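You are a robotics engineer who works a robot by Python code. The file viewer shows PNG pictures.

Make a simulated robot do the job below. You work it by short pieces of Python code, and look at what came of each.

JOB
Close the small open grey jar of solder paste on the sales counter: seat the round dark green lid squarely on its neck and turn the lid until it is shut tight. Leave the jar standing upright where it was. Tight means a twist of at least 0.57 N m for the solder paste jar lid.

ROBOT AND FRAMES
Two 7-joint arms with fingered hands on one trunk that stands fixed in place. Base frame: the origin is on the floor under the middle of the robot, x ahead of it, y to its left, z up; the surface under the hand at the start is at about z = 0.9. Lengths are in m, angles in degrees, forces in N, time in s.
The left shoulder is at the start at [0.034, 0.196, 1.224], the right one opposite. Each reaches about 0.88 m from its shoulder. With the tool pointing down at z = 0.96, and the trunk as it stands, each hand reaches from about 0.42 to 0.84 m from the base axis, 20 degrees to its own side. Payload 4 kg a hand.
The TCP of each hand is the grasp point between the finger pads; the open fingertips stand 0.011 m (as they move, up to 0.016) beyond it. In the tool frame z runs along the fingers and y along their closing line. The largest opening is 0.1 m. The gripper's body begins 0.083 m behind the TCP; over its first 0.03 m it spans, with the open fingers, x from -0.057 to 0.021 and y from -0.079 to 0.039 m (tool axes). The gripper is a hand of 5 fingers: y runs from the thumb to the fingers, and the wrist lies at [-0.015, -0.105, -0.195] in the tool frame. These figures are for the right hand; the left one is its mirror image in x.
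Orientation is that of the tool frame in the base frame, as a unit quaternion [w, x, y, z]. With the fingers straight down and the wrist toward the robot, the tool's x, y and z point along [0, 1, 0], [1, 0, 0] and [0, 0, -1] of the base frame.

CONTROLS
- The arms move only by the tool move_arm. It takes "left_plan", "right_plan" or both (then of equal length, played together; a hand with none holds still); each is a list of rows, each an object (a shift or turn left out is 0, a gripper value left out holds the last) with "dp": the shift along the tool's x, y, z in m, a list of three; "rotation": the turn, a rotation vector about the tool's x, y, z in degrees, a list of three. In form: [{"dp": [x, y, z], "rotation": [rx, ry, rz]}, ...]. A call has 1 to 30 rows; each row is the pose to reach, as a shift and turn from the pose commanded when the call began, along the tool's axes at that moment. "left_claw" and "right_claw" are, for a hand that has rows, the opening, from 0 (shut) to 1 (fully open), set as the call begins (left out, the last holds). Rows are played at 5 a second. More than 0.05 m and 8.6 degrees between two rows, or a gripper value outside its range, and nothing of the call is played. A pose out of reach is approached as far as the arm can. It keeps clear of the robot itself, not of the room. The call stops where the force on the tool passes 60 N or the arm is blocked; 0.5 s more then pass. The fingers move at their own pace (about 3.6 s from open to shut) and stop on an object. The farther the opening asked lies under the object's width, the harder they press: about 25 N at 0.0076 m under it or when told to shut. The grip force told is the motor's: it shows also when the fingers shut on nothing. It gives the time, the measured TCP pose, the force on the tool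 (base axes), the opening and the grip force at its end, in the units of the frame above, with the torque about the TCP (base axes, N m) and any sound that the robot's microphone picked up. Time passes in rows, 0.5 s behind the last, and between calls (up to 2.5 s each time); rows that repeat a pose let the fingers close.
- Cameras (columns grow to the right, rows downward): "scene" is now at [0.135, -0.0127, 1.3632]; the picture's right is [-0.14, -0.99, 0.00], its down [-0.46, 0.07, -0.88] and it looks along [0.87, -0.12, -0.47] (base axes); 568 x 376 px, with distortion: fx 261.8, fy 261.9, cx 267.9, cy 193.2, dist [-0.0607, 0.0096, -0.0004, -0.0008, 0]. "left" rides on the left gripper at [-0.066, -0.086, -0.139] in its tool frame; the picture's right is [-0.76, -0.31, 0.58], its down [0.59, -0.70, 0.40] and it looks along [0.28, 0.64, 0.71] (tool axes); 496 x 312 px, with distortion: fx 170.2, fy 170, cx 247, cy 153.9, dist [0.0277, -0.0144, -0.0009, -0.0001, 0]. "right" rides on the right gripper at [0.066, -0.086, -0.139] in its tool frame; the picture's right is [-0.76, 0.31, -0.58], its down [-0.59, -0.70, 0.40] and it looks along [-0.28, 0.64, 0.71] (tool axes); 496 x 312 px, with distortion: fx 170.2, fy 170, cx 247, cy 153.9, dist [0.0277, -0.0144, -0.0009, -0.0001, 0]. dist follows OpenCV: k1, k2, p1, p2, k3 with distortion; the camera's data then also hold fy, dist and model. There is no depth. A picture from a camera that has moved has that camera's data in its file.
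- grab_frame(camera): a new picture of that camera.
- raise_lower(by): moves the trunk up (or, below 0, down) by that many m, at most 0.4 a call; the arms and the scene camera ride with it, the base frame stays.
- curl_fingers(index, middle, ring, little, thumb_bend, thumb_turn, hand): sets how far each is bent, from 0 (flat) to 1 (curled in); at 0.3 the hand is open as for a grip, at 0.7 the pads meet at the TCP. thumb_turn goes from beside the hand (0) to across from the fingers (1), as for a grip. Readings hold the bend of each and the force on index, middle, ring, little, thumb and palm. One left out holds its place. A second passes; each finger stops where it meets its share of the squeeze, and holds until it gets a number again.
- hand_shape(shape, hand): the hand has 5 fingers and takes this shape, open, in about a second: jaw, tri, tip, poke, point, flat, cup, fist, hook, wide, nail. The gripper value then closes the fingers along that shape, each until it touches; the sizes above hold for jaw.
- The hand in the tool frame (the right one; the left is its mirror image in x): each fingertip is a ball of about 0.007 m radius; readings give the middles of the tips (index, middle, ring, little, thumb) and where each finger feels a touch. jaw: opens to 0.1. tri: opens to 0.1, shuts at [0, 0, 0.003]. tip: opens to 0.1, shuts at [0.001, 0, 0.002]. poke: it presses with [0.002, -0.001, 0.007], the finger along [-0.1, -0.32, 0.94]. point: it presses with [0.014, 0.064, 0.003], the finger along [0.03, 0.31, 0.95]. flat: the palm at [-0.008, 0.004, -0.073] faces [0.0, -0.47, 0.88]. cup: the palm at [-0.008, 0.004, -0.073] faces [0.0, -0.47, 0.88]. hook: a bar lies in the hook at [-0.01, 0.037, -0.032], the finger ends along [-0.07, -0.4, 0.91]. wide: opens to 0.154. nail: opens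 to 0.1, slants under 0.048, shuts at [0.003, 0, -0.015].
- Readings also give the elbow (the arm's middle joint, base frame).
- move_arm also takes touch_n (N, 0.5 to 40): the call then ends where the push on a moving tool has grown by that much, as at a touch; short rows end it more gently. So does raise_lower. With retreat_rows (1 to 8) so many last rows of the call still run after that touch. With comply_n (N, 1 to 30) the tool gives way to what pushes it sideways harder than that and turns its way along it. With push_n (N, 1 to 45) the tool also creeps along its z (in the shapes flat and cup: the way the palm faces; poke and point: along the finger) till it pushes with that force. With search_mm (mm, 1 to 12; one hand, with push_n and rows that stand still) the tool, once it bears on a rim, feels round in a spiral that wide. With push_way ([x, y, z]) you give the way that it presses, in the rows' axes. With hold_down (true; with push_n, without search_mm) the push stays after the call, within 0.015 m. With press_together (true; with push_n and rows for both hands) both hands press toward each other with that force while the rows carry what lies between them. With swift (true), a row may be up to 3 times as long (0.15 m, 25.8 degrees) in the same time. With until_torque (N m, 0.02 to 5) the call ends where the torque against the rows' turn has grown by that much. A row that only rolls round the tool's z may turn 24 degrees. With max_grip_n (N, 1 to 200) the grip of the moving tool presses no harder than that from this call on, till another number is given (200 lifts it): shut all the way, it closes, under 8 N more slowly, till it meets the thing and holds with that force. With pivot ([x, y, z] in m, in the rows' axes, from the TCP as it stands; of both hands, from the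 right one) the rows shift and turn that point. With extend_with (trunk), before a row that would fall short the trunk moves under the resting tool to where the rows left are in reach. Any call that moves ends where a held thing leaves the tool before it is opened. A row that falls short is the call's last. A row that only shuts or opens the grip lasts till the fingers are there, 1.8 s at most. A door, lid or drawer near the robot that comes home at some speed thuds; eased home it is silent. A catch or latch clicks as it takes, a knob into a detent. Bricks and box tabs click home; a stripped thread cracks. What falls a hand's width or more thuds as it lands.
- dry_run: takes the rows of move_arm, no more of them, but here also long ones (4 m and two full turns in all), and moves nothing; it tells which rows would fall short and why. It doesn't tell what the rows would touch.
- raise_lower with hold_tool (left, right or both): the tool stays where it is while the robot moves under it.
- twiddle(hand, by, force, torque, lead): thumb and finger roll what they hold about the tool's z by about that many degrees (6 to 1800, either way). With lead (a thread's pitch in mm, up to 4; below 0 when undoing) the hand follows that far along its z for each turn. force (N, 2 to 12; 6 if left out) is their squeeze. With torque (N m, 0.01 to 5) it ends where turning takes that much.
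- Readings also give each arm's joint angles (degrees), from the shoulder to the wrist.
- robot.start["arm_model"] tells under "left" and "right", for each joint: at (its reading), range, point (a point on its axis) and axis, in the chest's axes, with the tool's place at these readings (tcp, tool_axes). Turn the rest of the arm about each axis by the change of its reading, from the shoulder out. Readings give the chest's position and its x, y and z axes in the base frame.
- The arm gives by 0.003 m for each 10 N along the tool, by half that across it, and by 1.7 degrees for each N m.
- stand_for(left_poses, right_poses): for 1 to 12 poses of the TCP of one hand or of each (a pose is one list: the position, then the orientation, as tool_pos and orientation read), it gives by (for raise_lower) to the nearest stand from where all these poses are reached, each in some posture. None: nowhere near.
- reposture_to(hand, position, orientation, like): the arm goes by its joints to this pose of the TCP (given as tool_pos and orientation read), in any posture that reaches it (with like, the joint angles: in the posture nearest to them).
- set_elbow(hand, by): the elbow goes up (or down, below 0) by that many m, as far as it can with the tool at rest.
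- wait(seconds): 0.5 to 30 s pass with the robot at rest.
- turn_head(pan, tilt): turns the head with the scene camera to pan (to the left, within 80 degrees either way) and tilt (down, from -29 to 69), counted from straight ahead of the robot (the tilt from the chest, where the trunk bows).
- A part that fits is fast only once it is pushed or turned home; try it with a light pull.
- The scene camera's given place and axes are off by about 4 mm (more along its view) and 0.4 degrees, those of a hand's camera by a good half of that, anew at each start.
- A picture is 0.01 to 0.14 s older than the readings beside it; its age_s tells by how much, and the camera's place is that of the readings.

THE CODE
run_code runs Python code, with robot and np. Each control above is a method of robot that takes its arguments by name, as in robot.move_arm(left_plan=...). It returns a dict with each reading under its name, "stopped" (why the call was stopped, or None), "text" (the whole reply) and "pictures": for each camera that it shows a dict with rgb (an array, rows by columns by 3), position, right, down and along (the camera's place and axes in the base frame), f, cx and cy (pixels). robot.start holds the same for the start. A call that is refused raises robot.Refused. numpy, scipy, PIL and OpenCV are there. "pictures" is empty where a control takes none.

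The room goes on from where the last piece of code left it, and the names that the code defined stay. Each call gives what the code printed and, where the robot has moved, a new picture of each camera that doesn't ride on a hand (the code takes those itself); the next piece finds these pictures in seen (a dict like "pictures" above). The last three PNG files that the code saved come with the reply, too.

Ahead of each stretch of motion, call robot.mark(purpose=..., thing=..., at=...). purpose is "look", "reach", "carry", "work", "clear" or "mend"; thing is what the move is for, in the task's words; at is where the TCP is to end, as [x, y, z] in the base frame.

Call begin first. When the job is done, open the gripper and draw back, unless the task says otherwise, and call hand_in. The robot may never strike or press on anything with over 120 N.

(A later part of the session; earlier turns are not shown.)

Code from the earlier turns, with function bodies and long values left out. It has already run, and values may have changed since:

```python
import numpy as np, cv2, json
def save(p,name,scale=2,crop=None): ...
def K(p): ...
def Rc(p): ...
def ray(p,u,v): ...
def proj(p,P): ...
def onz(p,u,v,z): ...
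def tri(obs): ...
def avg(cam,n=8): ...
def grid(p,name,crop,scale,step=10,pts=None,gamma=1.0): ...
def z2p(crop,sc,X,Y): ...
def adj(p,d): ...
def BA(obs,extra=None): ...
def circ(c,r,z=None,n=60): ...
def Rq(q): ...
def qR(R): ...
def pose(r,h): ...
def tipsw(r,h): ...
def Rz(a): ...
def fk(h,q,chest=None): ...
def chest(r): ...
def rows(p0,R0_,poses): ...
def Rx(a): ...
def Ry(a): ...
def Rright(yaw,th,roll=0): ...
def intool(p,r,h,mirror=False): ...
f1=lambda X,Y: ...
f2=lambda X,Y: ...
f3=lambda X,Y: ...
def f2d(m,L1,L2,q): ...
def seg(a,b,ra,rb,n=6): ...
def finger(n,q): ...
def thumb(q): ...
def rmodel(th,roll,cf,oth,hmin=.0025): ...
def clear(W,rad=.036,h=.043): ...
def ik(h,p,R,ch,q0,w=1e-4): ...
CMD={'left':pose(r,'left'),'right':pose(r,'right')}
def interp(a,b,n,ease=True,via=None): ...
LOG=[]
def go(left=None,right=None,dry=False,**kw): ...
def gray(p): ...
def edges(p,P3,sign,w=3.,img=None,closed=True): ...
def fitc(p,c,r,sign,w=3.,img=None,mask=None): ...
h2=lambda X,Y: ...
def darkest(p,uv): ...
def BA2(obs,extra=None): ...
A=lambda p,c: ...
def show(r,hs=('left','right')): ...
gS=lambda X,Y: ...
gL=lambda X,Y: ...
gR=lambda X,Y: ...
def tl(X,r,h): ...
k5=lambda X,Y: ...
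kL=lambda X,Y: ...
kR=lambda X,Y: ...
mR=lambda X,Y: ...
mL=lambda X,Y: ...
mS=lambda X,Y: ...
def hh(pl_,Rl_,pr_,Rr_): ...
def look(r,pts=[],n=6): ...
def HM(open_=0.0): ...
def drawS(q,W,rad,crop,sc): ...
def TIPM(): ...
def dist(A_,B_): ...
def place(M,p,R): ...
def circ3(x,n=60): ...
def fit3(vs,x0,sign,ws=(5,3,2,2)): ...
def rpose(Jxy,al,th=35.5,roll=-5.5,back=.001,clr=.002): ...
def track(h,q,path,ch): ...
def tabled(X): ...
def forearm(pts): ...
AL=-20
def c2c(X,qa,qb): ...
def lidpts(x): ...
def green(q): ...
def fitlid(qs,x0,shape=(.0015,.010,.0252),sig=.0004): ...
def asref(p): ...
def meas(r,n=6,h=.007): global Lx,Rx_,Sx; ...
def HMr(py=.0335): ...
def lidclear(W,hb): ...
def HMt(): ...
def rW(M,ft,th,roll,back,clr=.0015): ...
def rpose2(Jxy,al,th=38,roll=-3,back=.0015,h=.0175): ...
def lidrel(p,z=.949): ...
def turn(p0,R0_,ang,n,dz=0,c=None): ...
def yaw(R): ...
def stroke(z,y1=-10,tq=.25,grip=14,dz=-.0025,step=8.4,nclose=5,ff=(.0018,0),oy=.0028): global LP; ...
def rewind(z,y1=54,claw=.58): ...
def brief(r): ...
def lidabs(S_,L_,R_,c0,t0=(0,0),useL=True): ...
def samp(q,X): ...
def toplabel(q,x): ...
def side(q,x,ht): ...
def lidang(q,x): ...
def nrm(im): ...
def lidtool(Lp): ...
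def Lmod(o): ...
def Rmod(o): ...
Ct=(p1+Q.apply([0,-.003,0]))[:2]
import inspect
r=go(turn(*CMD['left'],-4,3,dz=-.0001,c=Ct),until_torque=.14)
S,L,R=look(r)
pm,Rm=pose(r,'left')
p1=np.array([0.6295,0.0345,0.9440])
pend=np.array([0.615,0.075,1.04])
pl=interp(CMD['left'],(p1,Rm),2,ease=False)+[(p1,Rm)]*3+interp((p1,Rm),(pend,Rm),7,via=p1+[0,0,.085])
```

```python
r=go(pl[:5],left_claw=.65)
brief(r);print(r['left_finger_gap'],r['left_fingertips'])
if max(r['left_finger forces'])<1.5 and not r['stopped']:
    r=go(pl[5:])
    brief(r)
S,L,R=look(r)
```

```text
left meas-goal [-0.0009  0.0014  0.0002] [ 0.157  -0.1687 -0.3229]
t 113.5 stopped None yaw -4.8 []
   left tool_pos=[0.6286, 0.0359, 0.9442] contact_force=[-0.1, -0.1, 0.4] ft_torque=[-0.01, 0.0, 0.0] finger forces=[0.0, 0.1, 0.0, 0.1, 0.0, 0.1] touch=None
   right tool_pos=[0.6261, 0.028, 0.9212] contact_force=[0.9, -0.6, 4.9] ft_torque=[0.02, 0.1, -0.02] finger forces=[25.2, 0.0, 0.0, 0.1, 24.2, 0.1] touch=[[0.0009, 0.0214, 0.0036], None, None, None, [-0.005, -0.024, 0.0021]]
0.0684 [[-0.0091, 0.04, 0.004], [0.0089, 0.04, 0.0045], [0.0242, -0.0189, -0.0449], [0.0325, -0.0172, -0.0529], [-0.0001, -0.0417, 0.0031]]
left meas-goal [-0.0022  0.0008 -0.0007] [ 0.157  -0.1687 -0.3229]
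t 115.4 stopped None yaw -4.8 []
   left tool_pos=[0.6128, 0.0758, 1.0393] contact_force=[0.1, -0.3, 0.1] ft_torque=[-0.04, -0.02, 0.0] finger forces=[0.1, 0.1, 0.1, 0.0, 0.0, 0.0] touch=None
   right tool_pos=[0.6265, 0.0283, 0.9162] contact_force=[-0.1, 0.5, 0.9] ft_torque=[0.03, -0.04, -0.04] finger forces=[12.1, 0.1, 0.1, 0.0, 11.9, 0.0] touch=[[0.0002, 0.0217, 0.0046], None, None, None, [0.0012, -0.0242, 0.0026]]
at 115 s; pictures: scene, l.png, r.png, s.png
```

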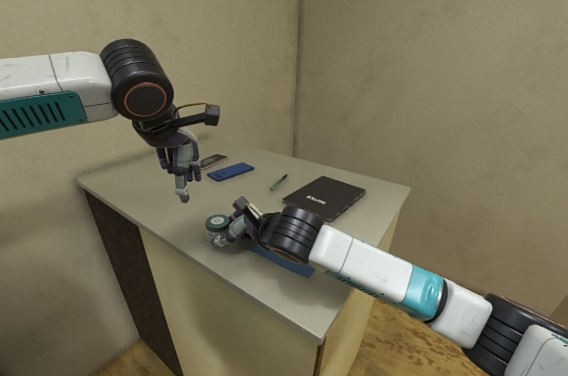

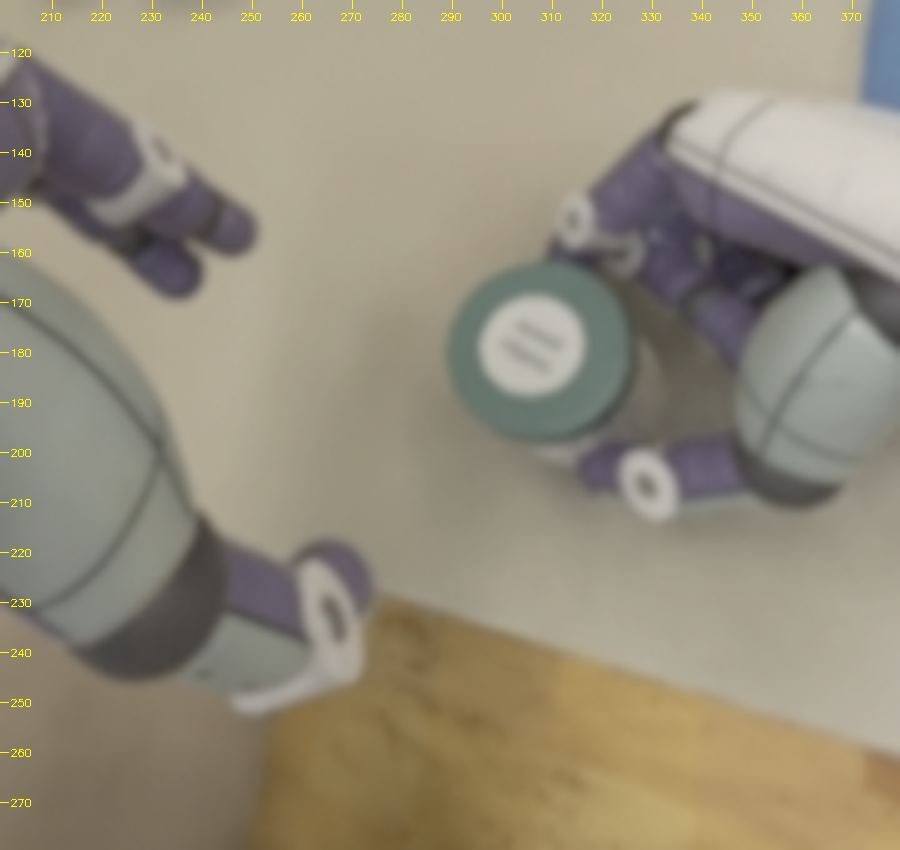

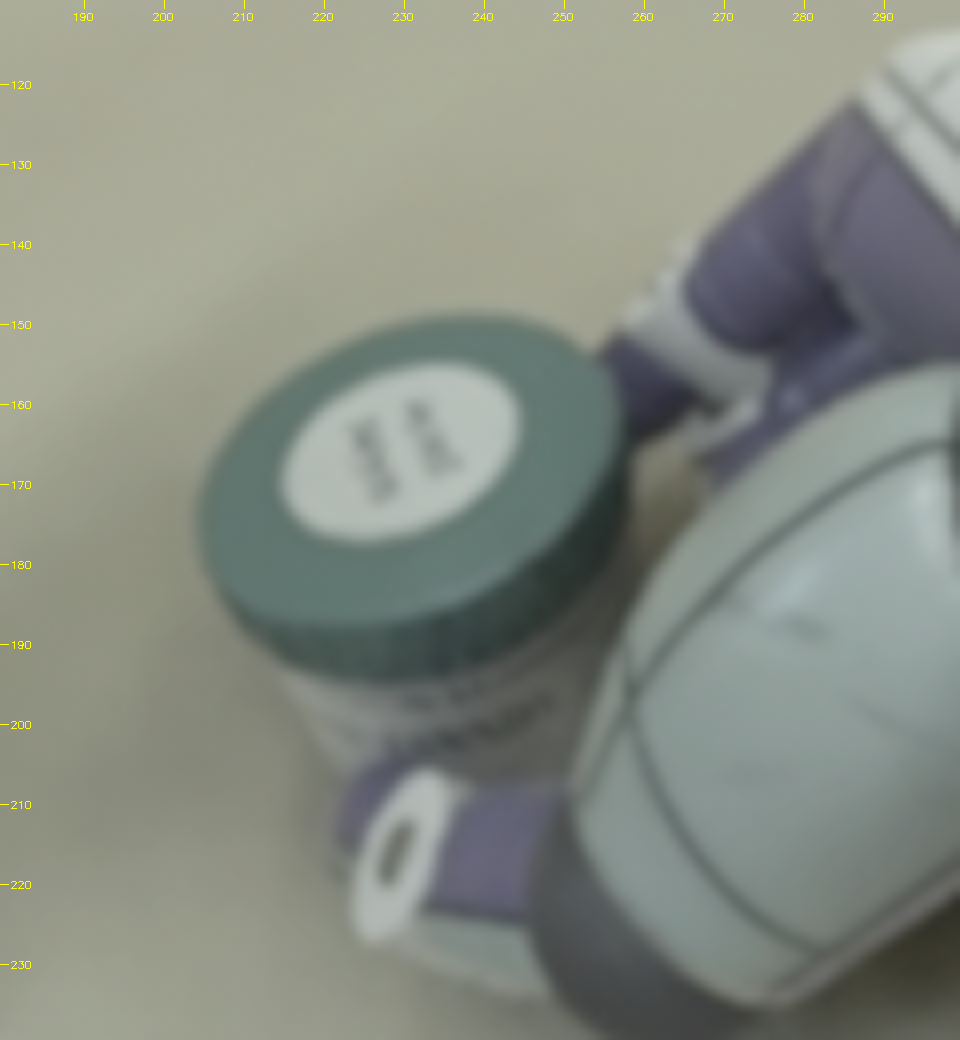

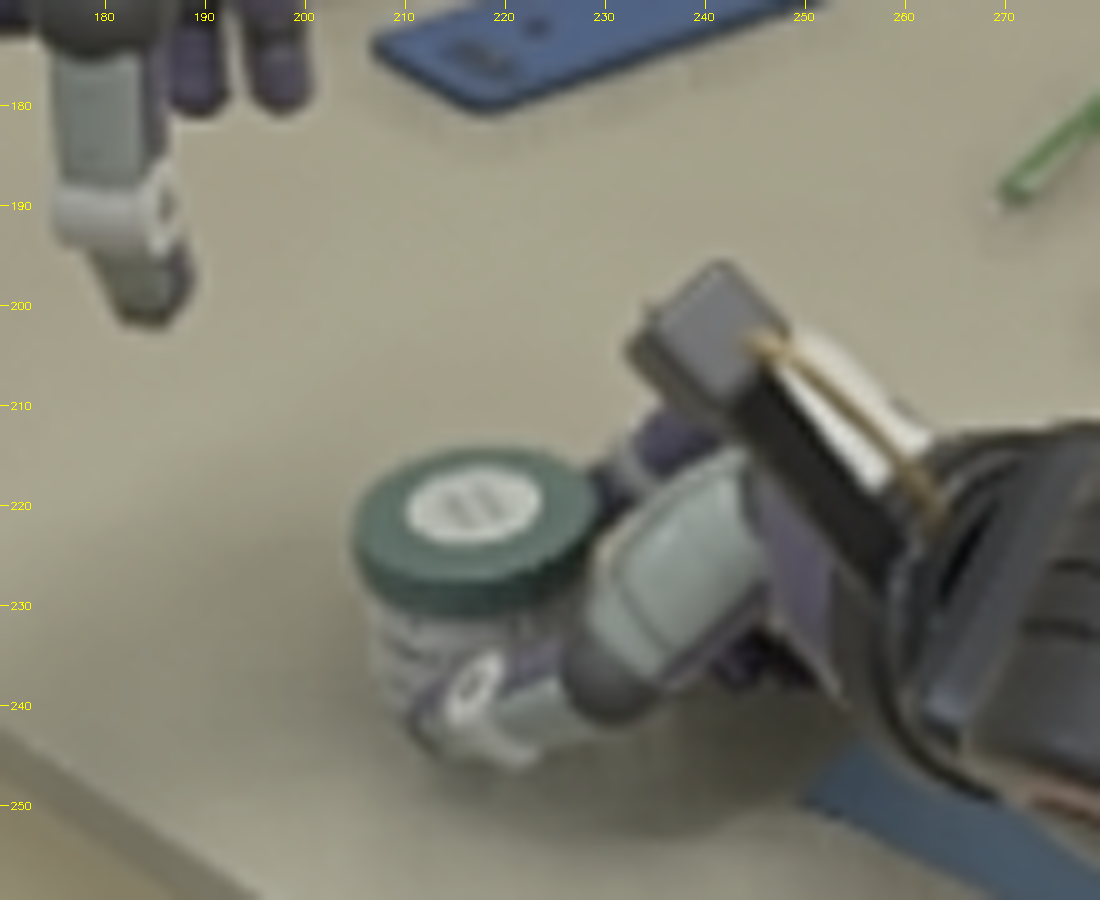

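```python
p0,R0=CMD['right'];d=Rz(AL).apply([0,-1,0])
pend=p0+d*.095+[0,0,.085]
robot.mark(purpose='clear',thing='grey jar of solder paste',at=pend.tolist())
pr=interp((p0,R0),(pend,R0),8,via=p0+d*.06+[0,0,.025])
txt=go(right=pr,dry=True);print(txt)
r=go(right=[(p0,R0)]*4,right_claw=.75)
brief(r);print(r['right_finger_gap'],r['right_fingertips'])
ff=r['right_finger forces']
if txt.startswith('every row') and ff[0]<1 and ff[4]<1 and r['right_finger_gap']>.062 and not r['stopped']:
    r=go(right=pr)
    brief(r);print(r['right_elbow'])
S,L,R=look(r)
```

```text
every row is in reach
right fingertips at the last pose, as now bent (base frame): [[0.619, -0.066, 1.001], [0.564, -0.099, 1.024], [0.557, -0.111, 1.015], [0.556, -0.123, 1.013], [0.567, -0.05, 0.999]]
right meas-goal [ 0.0011 -0.0007 -0.001 ] [ 0.0349  0.2148 -0.0716]
t 117.5 stopped None yaw -4.8 []
   left tool_pos=[0.613, 0.0759, 1.0391] contact_force=[1.0, 0.5, 0.5] ft_torque=[-0.01, -0.01, -0.01] finger forces=[0.0, 0.0, 0.0, 0.1, 0.0, 0.0] touch=None
   right tool_pos=[0.6266, 0.0285, 0.9163] contact_force=[0.4, -1.0, -0.5] ft_torque=[0.02, 0.01, -0.01] finger forces=[0.0, 0.0, 0.0, 0.1, 0.0, 0.1] touch=None
0.0749 [[-0.0003, 0.0442, 0.0028], [-0.0089, -0.0125, -0.0328], [-0.0223, -0.0173, -0.0416], [-0.0327, -0.0163, -0.0484], [-0.0005, -0.0456, 0.0031]]
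right meas-goal [ 0.0009 -0.0017 -0.0013] [-0.0271  0.2962 -0.0437]
t 119.5 stopped None yaw -4.8 []
   left tool_pos=[0.613, 0.0758, 1.0391] contact_force=[0.3, 0.0, 0.2] ft_torque=[-0.01, 0.0, 0.0] finger forces=[0.0, 0.0, 0.0, 0.0, 0.0, 0.0] touch=None
   right tool_pos=[0.5939, -0.0618, 1.001] contact_force=[-0.9, 0.6, 0.1] ft_torque=[-0.01, 0.03, 0.02] finger forces=[0.0, 0.0, 0.1, 0.1, 0.1, 0.1] touch=None
[0.263, -0.4338, 0.9934]
at 120 s; pictures: scene, l.png, r.png, s.png
```

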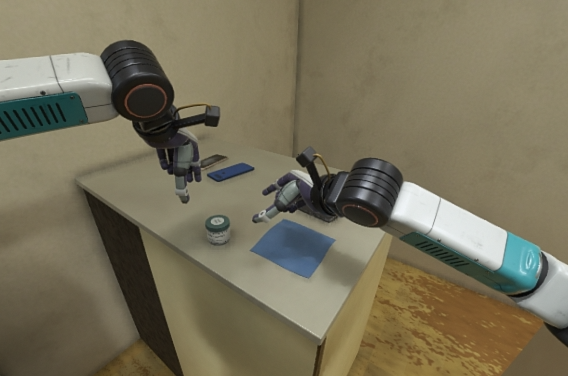

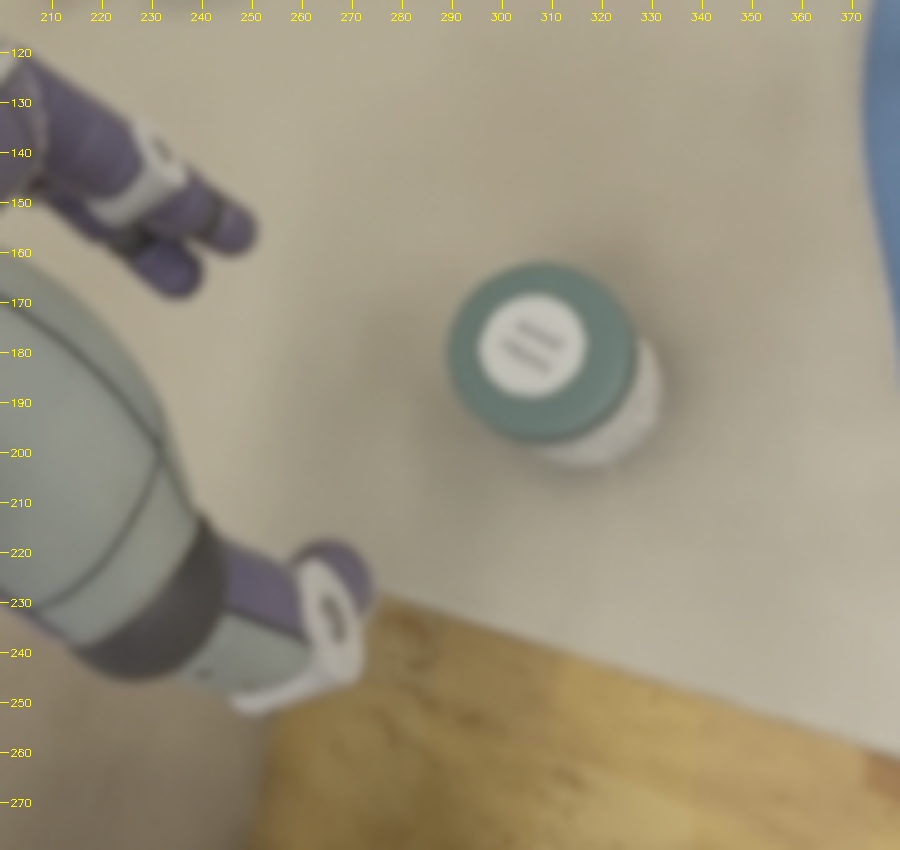

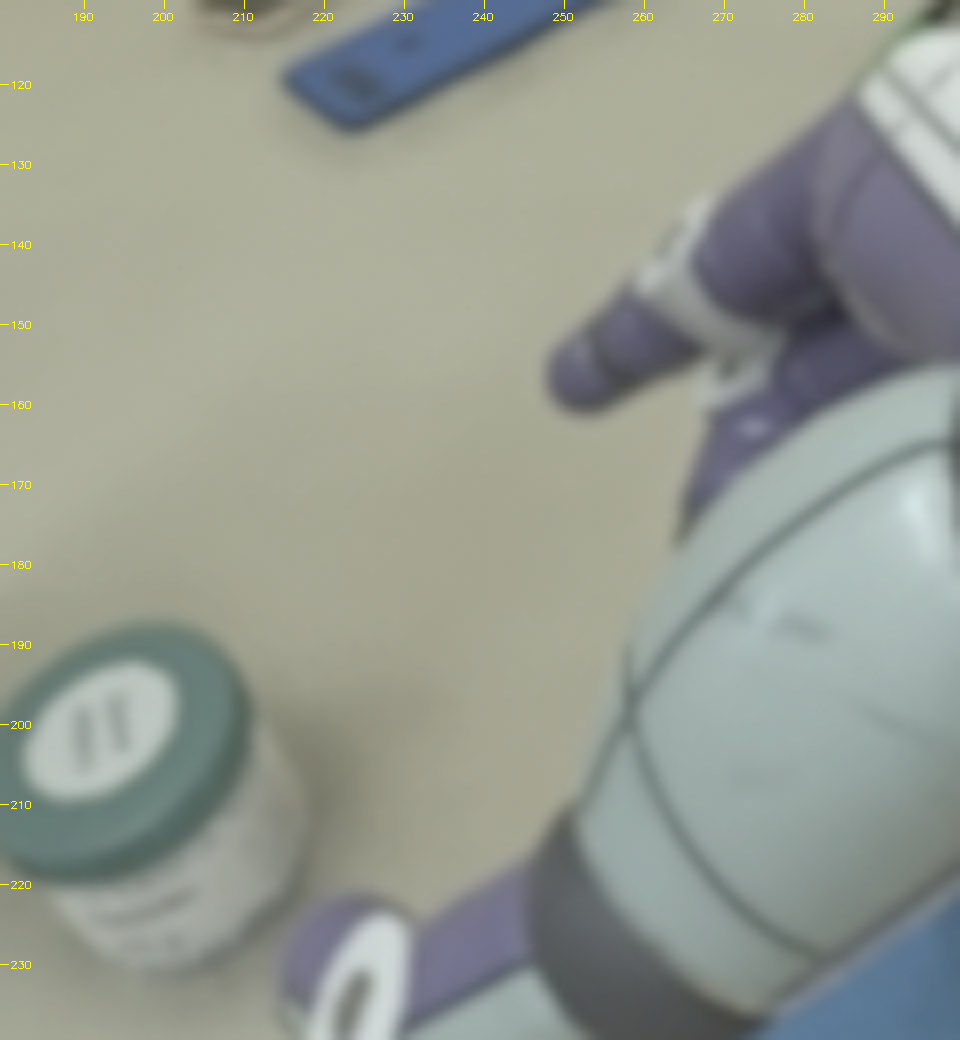

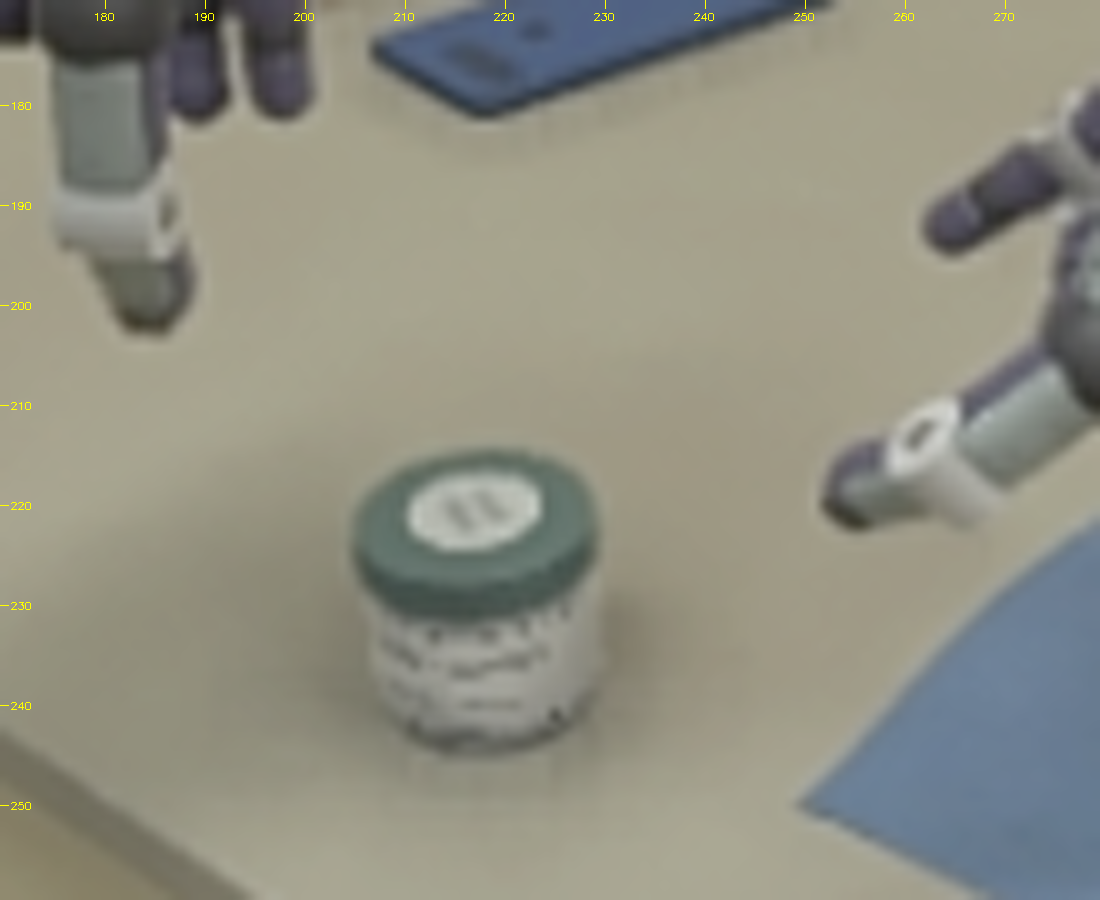

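```python
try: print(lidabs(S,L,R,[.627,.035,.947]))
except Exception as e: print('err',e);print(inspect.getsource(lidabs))
from PIL import Image
s0=robot.start['pictures']['scene']['rgb']
a=np.hstack([np.asarray(s0,np.uint8),np.clip(S['rgb'],0,255).astype(np.uint8)])
Image.fromarray(a).resize((a.shape[1]*3//2,a.shape[0]*3//2),Image.LANCZOS).save('cmp.png')
```

```text
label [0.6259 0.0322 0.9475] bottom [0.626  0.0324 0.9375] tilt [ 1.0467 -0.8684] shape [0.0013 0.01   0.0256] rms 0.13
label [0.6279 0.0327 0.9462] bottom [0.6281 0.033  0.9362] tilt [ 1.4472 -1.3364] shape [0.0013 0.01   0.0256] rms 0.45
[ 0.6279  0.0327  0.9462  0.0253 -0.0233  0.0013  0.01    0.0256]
at 120 s; pictures: cmp.png
```

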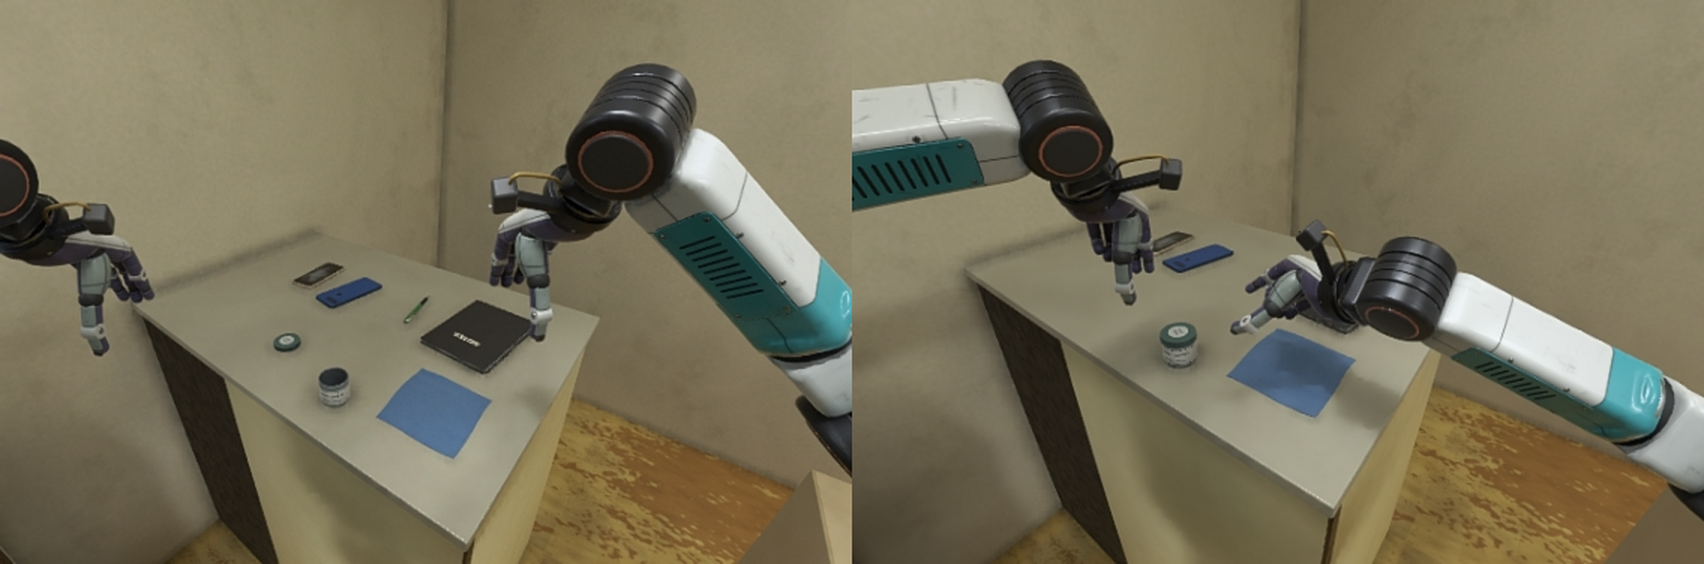

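Request:
hand_in()

```text
Handed in.
```

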